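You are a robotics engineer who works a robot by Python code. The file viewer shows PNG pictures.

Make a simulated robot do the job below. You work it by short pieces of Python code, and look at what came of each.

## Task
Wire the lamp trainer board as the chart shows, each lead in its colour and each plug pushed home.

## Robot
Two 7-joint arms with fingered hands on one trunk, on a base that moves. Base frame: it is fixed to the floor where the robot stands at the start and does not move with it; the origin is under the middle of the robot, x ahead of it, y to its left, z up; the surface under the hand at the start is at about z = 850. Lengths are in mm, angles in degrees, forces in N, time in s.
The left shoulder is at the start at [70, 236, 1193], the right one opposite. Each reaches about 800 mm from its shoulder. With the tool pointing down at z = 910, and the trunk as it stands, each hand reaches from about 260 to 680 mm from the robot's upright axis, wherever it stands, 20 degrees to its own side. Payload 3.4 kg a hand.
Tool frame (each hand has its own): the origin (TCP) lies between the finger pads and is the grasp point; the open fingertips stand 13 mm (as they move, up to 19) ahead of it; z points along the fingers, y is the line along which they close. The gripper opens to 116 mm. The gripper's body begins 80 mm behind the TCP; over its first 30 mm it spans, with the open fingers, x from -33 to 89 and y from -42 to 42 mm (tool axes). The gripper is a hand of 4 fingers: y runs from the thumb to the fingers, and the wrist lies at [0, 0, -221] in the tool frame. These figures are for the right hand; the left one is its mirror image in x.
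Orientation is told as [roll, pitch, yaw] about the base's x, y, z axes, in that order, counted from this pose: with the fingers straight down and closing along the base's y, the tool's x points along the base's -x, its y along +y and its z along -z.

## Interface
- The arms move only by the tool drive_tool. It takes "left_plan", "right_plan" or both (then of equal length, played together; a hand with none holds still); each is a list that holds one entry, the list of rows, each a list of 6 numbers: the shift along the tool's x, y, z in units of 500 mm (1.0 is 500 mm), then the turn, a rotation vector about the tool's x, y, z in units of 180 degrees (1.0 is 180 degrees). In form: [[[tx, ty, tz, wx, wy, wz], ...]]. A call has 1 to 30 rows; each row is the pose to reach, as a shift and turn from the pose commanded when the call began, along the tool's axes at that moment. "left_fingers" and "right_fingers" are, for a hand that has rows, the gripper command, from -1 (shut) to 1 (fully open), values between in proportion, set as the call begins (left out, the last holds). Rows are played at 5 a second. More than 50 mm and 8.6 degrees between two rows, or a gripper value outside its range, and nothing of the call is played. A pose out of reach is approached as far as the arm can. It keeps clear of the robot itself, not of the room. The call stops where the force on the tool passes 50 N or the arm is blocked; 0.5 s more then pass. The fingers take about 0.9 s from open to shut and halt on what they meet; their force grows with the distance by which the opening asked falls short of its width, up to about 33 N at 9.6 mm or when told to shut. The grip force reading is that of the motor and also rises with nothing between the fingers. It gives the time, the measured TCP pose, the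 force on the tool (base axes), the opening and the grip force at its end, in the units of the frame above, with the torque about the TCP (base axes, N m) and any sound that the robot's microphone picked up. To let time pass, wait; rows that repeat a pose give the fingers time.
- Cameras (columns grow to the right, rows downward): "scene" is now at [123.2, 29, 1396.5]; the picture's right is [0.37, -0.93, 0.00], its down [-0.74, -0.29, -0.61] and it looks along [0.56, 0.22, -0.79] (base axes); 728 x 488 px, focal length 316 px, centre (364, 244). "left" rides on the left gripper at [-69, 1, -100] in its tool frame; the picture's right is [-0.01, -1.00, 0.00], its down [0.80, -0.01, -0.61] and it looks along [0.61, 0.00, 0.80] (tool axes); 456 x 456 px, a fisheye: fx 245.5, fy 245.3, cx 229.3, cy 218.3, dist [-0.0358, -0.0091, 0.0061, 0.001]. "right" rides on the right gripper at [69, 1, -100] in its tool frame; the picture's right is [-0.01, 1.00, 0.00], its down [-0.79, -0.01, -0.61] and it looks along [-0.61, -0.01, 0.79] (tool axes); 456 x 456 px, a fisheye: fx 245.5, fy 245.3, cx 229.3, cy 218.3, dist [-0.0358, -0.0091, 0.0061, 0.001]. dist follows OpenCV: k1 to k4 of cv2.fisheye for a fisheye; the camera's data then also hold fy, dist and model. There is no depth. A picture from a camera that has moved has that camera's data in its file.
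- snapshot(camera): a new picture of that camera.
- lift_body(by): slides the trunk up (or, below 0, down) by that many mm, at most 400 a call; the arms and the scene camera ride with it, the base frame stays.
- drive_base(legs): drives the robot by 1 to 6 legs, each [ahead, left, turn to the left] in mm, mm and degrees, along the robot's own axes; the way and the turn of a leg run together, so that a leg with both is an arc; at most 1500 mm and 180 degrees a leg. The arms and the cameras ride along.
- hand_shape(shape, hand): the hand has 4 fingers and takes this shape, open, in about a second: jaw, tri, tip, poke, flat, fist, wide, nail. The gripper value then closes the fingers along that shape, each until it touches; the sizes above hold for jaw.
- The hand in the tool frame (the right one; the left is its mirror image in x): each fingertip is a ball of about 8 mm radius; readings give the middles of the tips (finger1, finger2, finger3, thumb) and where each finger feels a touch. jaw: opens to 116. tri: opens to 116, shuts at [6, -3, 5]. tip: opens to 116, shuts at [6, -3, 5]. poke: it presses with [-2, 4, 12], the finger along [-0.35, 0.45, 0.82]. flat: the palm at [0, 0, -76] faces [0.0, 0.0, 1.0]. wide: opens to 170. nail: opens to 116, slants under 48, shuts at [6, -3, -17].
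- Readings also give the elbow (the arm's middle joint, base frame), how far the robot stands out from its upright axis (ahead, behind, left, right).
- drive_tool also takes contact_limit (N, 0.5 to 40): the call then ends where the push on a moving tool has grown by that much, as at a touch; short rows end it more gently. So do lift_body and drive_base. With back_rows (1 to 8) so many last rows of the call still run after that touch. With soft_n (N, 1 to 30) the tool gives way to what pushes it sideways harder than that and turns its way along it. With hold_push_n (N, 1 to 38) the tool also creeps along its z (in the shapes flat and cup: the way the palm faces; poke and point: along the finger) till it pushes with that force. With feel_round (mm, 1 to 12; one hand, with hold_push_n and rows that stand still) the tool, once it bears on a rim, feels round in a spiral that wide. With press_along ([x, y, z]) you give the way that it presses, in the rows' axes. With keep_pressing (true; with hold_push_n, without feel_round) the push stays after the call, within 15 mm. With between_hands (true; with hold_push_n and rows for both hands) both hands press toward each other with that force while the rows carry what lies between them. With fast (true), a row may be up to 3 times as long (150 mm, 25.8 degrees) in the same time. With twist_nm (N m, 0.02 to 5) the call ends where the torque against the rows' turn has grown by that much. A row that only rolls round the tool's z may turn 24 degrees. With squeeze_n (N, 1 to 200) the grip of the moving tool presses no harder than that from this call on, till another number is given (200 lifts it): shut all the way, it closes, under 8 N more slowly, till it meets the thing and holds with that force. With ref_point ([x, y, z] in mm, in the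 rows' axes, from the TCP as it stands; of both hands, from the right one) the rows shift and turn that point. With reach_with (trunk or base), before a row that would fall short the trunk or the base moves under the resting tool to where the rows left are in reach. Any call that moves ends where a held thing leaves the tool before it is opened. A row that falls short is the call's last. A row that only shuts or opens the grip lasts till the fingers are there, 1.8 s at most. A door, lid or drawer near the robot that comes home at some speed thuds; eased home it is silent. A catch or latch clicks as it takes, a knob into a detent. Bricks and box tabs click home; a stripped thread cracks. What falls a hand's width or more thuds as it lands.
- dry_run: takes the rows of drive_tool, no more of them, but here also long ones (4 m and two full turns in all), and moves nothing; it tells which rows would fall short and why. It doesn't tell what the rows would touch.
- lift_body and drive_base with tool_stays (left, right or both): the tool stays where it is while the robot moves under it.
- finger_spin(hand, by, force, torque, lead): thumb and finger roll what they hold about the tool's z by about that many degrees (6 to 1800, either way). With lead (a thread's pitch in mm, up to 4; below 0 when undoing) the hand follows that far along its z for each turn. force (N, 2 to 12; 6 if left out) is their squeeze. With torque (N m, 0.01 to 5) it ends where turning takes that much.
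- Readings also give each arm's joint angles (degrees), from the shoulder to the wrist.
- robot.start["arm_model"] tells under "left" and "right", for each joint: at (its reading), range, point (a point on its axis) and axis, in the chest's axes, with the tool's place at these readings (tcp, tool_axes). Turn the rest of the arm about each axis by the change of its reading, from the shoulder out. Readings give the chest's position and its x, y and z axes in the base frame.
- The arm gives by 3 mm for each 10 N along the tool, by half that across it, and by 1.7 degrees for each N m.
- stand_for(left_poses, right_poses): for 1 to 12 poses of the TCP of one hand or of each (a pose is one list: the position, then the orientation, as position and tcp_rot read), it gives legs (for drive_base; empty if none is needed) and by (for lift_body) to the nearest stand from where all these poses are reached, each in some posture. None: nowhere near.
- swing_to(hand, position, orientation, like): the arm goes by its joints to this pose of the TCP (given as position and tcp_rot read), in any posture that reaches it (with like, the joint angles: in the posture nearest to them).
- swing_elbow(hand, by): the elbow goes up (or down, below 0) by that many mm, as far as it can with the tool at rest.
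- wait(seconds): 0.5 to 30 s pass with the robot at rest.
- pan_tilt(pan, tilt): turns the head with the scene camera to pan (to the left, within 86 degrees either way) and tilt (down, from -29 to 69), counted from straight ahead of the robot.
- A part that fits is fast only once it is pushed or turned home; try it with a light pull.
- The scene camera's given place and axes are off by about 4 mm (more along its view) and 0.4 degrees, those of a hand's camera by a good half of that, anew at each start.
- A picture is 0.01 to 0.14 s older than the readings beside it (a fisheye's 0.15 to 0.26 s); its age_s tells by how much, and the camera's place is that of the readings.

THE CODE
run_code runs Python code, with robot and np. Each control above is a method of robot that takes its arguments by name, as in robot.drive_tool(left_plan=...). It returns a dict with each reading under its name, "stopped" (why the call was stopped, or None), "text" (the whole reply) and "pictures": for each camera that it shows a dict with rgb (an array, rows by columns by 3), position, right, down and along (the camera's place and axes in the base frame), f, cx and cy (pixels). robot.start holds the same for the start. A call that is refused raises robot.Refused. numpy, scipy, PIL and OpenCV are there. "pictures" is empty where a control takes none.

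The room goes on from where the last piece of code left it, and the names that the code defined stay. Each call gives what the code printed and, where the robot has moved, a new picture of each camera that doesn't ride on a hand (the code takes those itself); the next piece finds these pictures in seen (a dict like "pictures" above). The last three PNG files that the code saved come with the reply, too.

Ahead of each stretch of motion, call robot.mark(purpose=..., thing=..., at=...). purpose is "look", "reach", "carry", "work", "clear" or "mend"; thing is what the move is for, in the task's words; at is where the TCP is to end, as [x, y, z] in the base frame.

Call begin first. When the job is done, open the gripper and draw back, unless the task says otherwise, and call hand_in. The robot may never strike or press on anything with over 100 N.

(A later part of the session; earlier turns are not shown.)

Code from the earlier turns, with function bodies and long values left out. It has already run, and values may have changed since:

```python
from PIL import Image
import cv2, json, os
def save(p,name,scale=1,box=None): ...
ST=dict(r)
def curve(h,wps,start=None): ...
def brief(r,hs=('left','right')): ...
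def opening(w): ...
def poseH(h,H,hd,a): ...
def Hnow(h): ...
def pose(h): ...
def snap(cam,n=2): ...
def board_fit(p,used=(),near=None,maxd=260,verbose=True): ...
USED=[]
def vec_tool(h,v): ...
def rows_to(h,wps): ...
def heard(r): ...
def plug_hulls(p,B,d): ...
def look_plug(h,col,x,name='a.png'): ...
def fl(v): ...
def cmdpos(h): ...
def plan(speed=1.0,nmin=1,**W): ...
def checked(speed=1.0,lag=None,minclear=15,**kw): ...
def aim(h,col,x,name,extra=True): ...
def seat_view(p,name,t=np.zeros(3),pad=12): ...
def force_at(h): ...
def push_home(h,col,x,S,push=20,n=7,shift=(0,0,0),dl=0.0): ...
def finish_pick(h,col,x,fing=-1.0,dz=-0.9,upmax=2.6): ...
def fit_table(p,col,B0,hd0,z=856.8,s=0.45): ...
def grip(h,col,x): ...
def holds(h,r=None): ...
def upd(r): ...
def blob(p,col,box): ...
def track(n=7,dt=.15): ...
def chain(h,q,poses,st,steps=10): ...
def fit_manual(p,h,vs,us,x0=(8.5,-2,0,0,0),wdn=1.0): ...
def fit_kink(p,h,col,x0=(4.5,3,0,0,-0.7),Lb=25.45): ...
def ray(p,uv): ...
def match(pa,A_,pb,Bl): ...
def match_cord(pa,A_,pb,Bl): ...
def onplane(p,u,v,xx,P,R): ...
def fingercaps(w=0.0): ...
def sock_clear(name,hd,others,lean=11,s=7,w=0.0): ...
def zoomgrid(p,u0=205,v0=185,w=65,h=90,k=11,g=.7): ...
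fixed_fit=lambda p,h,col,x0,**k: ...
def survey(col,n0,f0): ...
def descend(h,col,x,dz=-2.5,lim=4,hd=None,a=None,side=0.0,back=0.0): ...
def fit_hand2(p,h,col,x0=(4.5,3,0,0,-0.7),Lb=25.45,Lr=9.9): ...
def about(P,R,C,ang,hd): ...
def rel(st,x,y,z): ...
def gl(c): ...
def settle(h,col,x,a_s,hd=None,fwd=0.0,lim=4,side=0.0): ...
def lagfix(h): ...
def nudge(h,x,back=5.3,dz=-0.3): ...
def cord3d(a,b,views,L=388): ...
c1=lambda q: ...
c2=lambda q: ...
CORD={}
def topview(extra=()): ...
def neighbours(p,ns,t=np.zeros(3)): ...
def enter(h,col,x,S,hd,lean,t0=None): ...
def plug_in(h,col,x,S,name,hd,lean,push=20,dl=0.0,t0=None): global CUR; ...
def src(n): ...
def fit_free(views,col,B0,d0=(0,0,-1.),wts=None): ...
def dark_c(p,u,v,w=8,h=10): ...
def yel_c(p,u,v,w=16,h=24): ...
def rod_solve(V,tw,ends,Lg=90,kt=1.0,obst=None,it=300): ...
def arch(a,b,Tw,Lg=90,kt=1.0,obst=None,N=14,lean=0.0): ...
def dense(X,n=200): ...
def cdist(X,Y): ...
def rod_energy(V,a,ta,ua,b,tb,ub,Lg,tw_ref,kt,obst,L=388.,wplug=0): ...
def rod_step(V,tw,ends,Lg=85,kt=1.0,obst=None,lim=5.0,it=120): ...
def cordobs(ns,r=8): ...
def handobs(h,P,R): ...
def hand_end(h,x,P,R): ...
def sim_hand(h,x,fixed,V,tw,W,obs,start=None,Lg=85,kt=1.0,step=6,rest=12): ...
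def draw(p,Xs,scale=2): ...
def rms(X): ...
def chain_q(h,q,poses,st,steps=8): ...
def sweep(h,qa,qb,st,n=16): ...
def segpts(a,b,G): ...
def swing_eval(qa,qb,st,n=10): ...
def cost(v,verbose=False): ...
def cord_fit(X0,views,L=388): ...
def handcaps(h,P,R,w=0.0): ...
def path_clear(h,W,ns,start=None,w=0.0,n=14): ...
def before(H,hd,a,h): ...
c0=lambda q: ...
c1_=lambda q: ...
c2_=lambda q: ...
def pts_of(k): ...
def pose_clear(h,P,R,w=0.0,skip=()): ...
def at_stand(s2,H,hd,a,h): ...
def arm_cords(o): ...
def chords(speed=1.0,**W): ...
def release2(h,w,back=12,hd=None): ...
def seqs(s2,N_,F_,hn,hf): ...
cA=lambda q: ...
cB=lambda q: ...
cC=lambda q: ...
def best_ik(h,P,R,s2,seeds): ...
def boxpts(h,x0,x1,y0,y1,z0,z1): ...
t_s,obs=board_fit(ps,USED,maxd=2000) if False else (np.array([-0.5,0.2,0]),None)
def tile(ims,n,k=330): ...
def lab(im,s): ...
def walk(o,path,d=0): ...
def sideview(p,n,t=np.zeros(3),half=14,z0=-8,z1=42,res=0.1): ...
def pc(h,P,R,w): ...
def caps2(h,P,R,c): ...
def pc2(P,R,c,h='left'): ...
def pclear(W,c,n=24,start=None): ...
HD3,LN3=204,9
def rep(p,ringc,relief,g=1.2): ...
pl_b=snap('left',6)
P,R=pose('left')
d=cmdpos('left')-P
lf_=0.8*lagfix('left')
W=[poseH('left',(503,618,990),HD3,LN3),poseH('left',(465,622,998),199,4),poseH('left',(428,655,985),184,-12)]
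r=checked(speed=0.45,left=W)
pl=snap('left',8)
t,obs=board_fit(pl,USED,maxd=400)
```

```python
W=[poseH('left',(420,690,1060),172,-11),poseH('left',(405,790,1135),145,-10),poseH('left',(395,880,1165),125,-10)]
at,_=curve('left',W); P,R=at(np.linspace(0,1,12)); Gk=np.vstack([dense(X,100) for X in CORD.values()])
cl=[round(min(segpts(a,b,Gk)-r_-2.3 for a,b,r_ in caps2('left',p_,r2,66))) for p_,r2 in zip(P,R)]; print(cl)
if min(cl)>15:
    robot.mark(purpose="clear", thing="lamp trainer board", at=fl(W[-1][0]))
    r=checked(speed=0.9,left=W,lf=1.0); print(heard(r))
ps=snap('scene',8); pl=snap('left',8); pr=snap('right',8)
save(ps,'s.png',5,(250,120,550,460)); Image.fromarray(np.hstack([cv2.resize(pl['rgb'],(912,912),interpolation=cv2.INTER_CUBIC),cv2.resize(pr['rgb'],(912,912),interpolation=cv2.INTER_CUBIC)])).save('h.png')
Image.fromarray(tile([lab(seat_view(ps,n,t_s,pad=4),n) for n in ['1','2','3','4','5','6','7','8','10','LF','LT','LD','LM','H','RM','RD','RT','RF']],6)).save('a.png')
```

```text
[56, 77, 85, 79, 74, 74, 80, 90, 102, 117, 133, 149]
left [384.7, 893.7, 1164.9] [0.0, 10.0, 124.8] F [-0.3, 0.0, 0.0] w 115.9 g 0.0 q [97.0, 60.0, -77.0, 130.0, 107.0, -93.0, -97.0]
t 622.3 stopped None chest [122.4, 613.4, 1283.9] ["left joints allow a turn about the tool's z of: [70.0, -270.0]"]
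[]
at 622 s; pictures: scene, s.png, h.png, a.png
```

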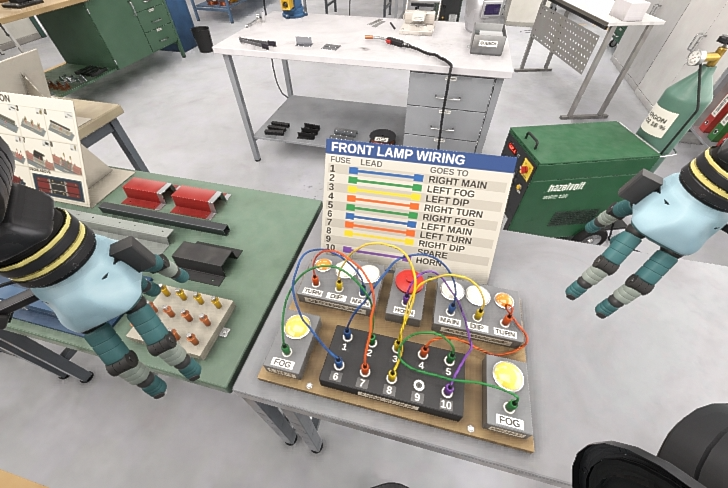

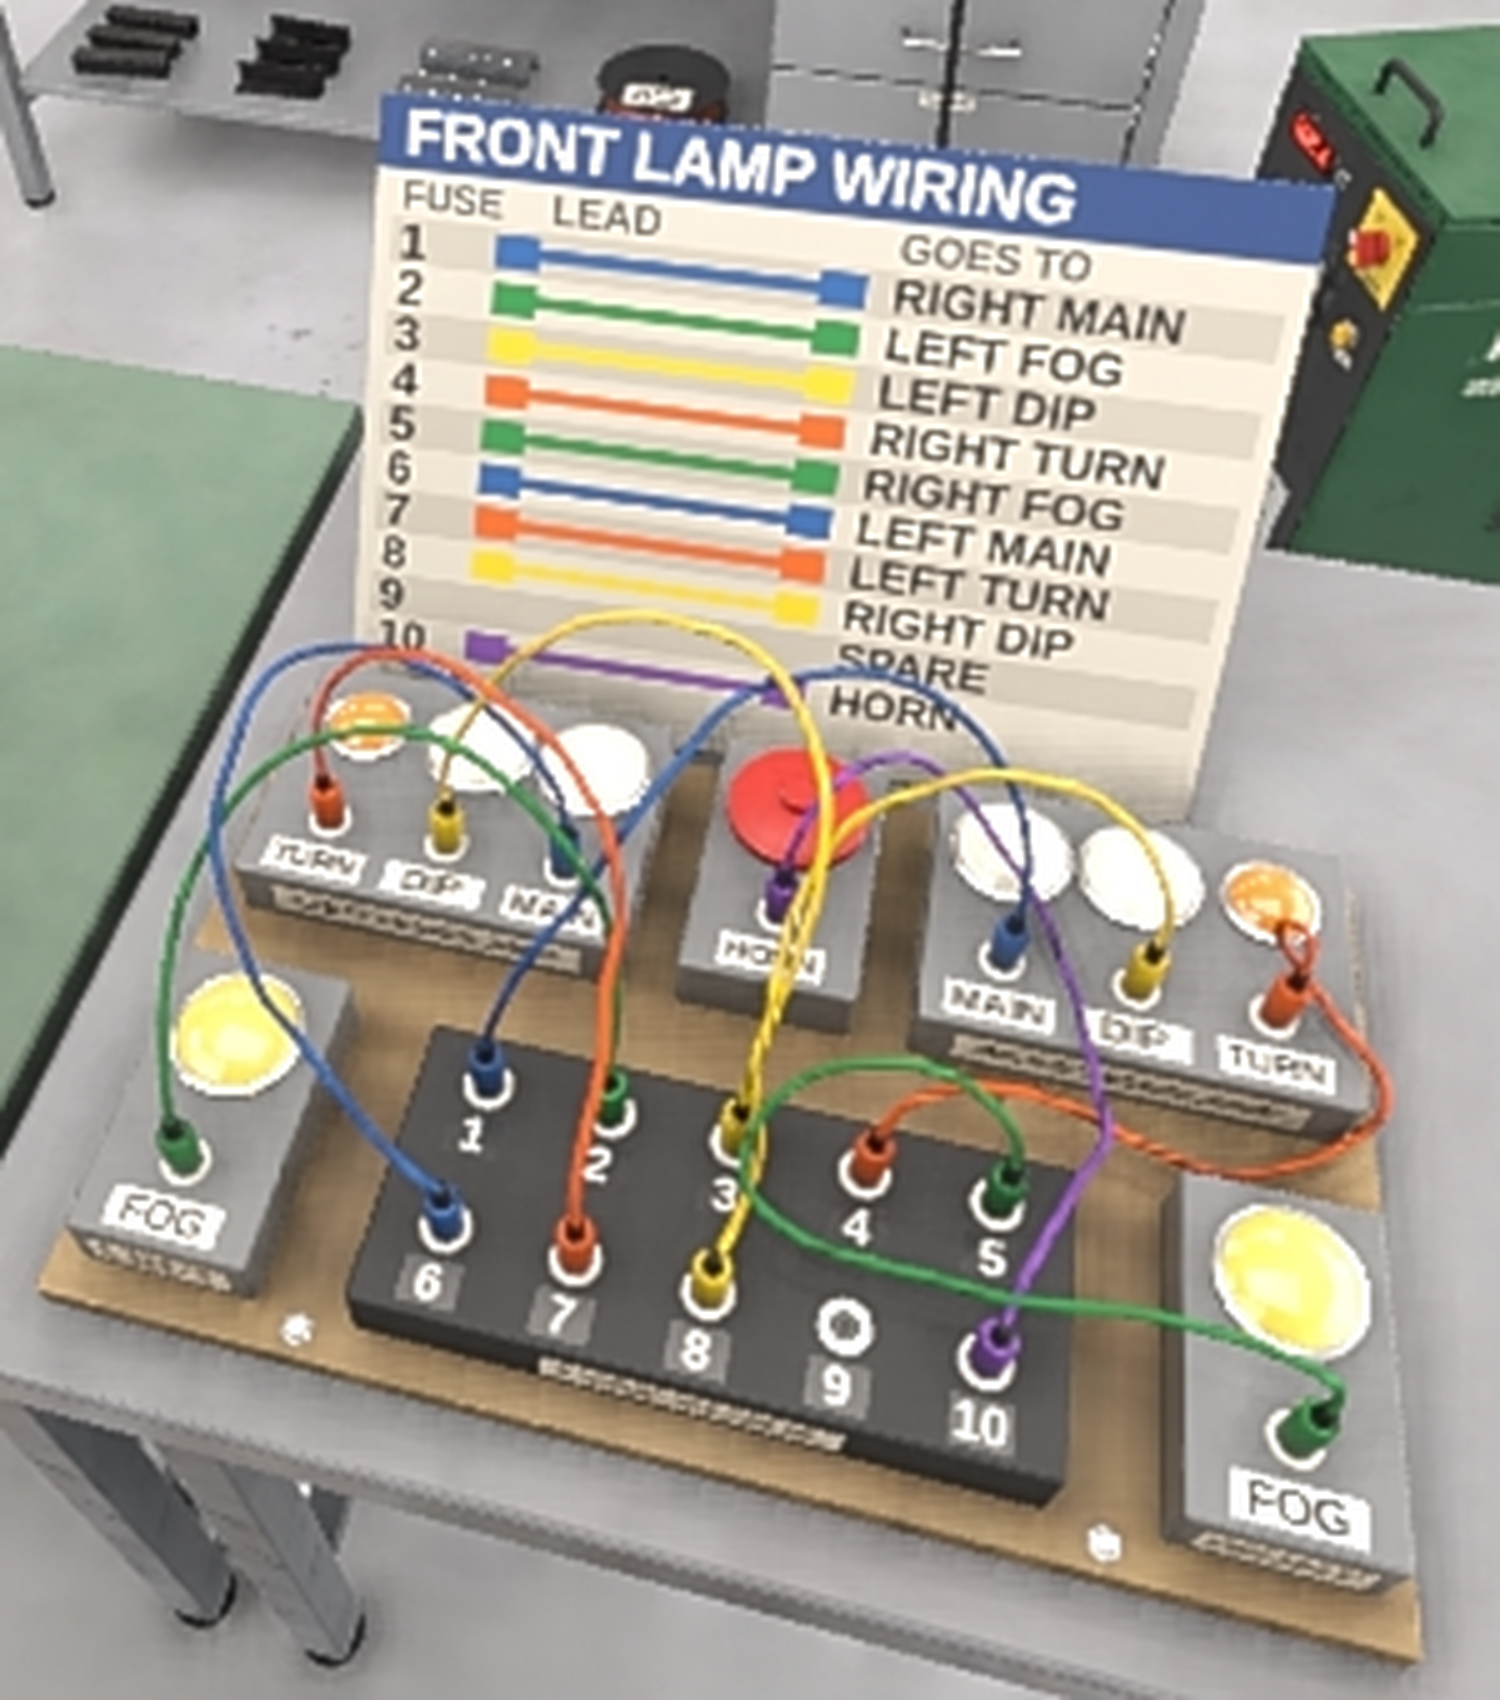

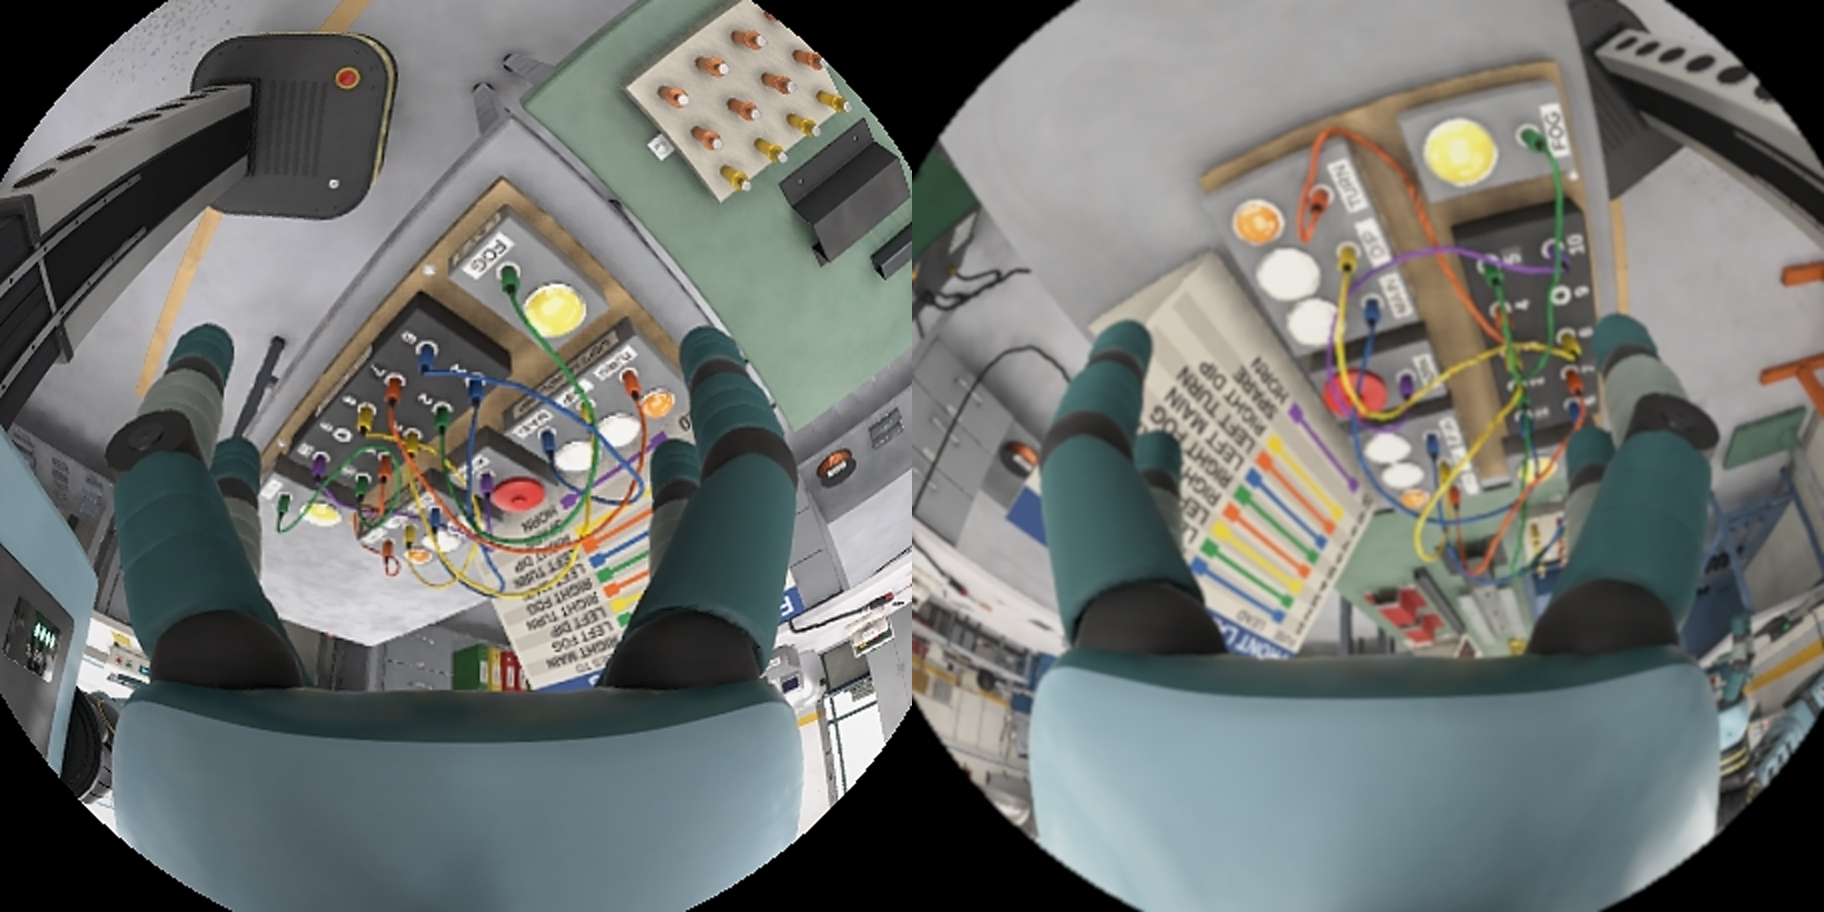

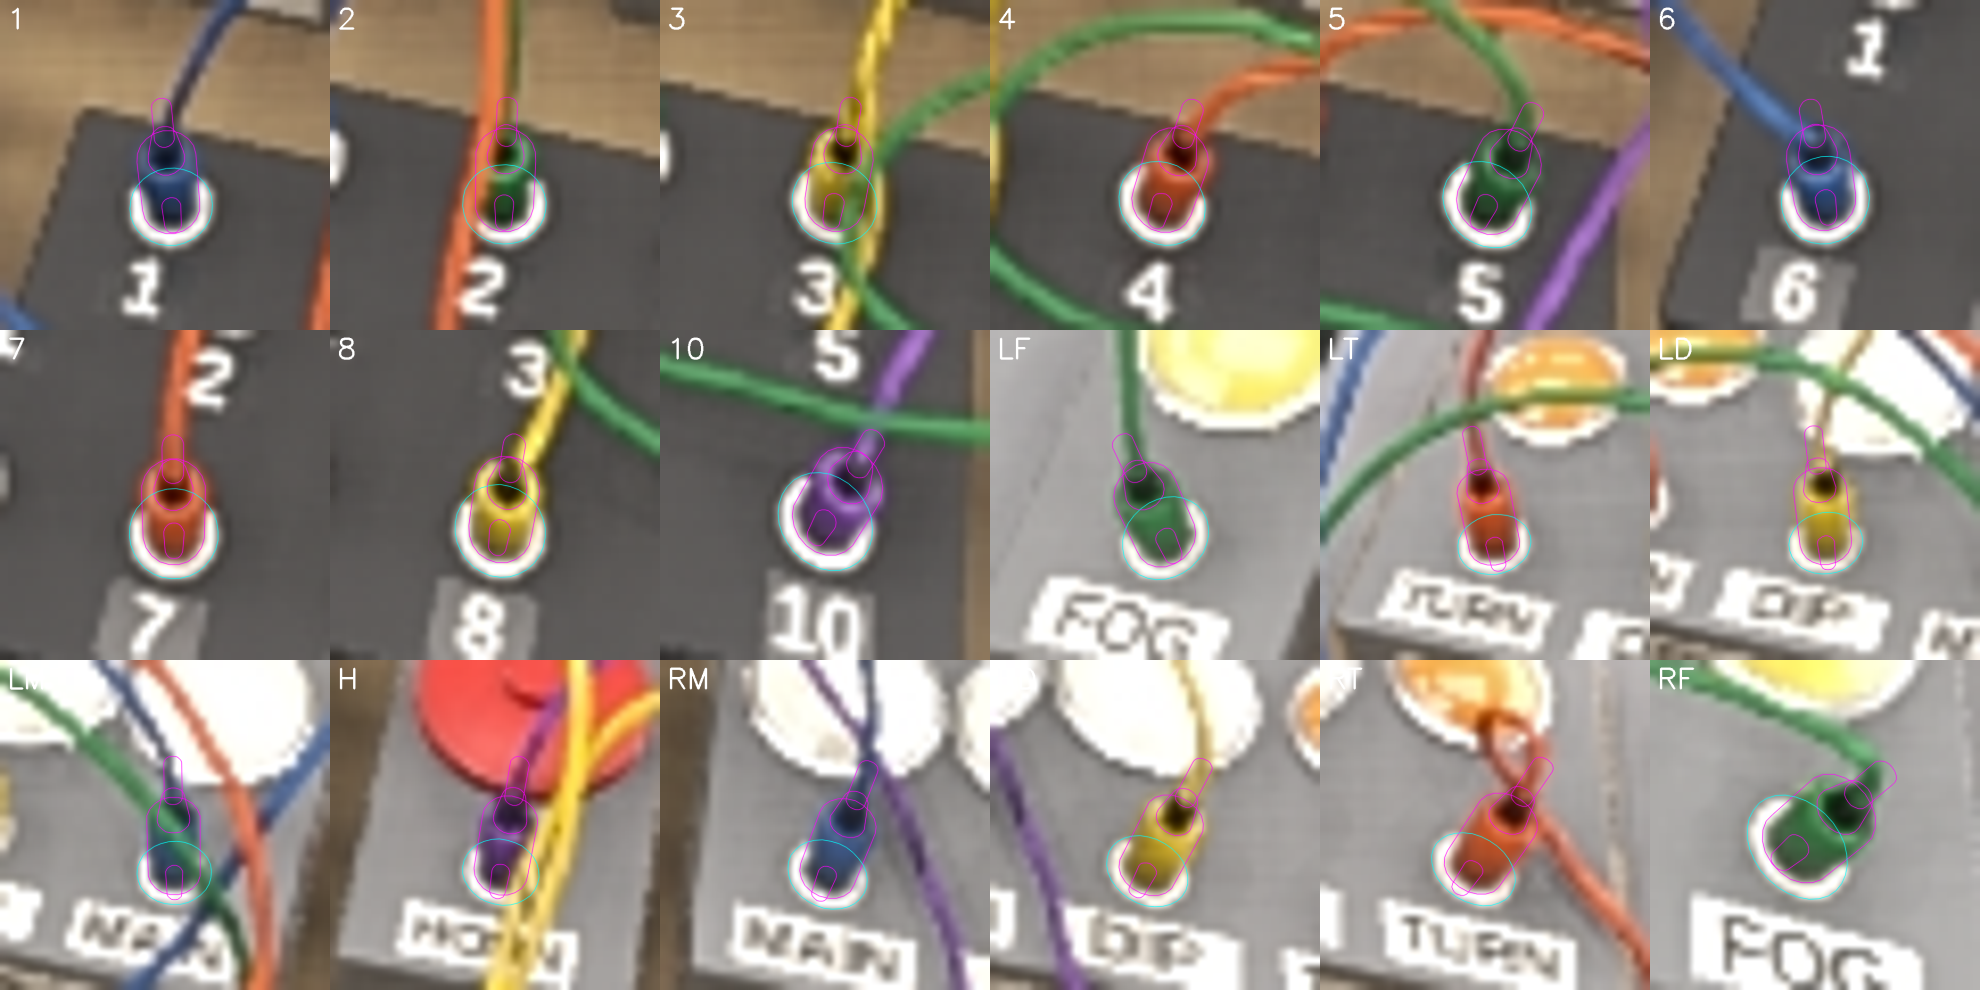

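```python
t,obs=board_fit(pl,USED,maxd=700)
Image.fromarray(np.vstack([np.hstack([sideview(pl,n,t,z0=-14) for n in ['LT','LD','LM','H','3','7','6']]),np.hstack([sideview(ps,n,t_s,z0=-14) for n in ['LT','LD','LM','H','RM','RD','RT']])])).save('a.png')
print(ST['left_wrist_force'],ST['right_wrist_force'],ST['left_gripper_width'],ST['right_gripper_width'])
```

```text
board shift [-0.75  3.03 -0.3 ] [('9', 0.85, [-0.1, 0.3])]
[-0.3, 0.0, 0.0] [0.0, -0.4, -0.8] 115.9 116.3
at 622 s; pictures: a.png
```

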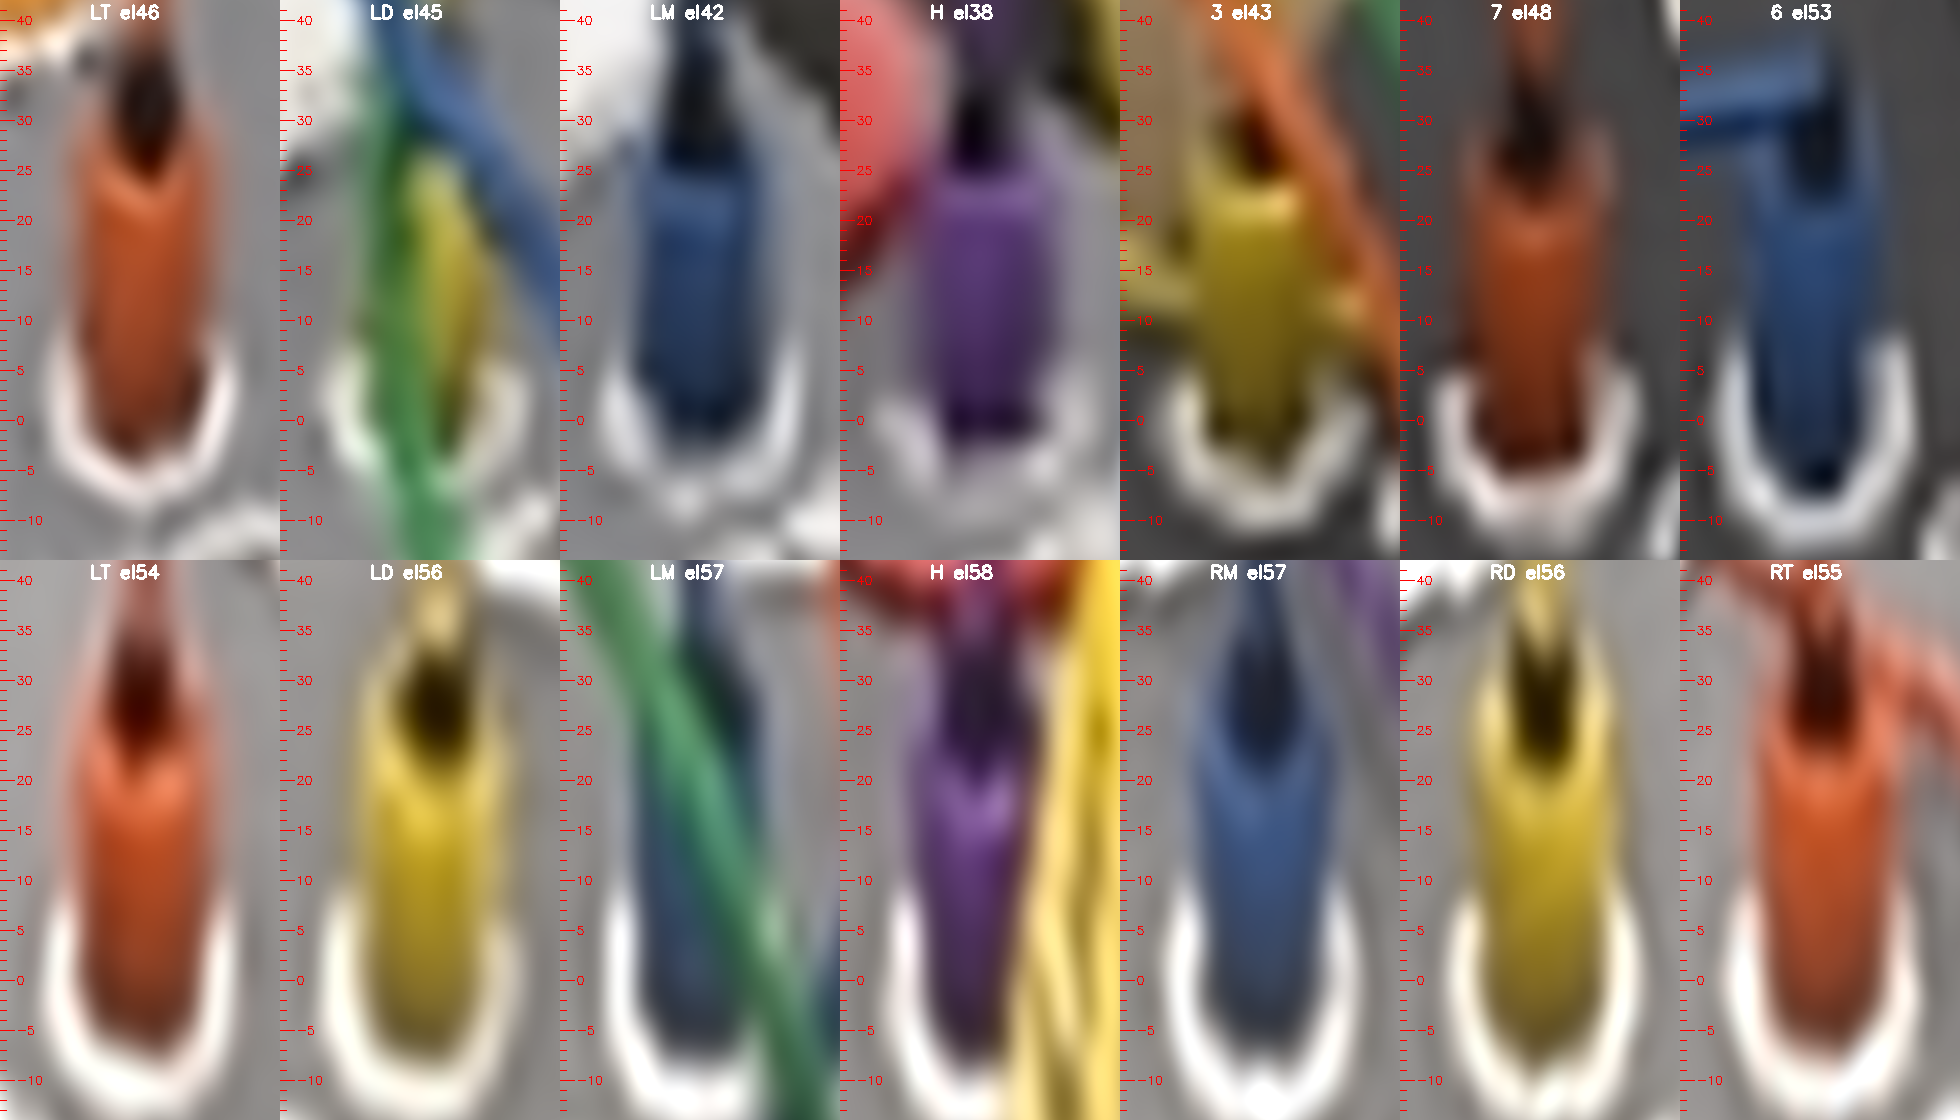

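Request:
hand_in()

```text
Handed in.
```

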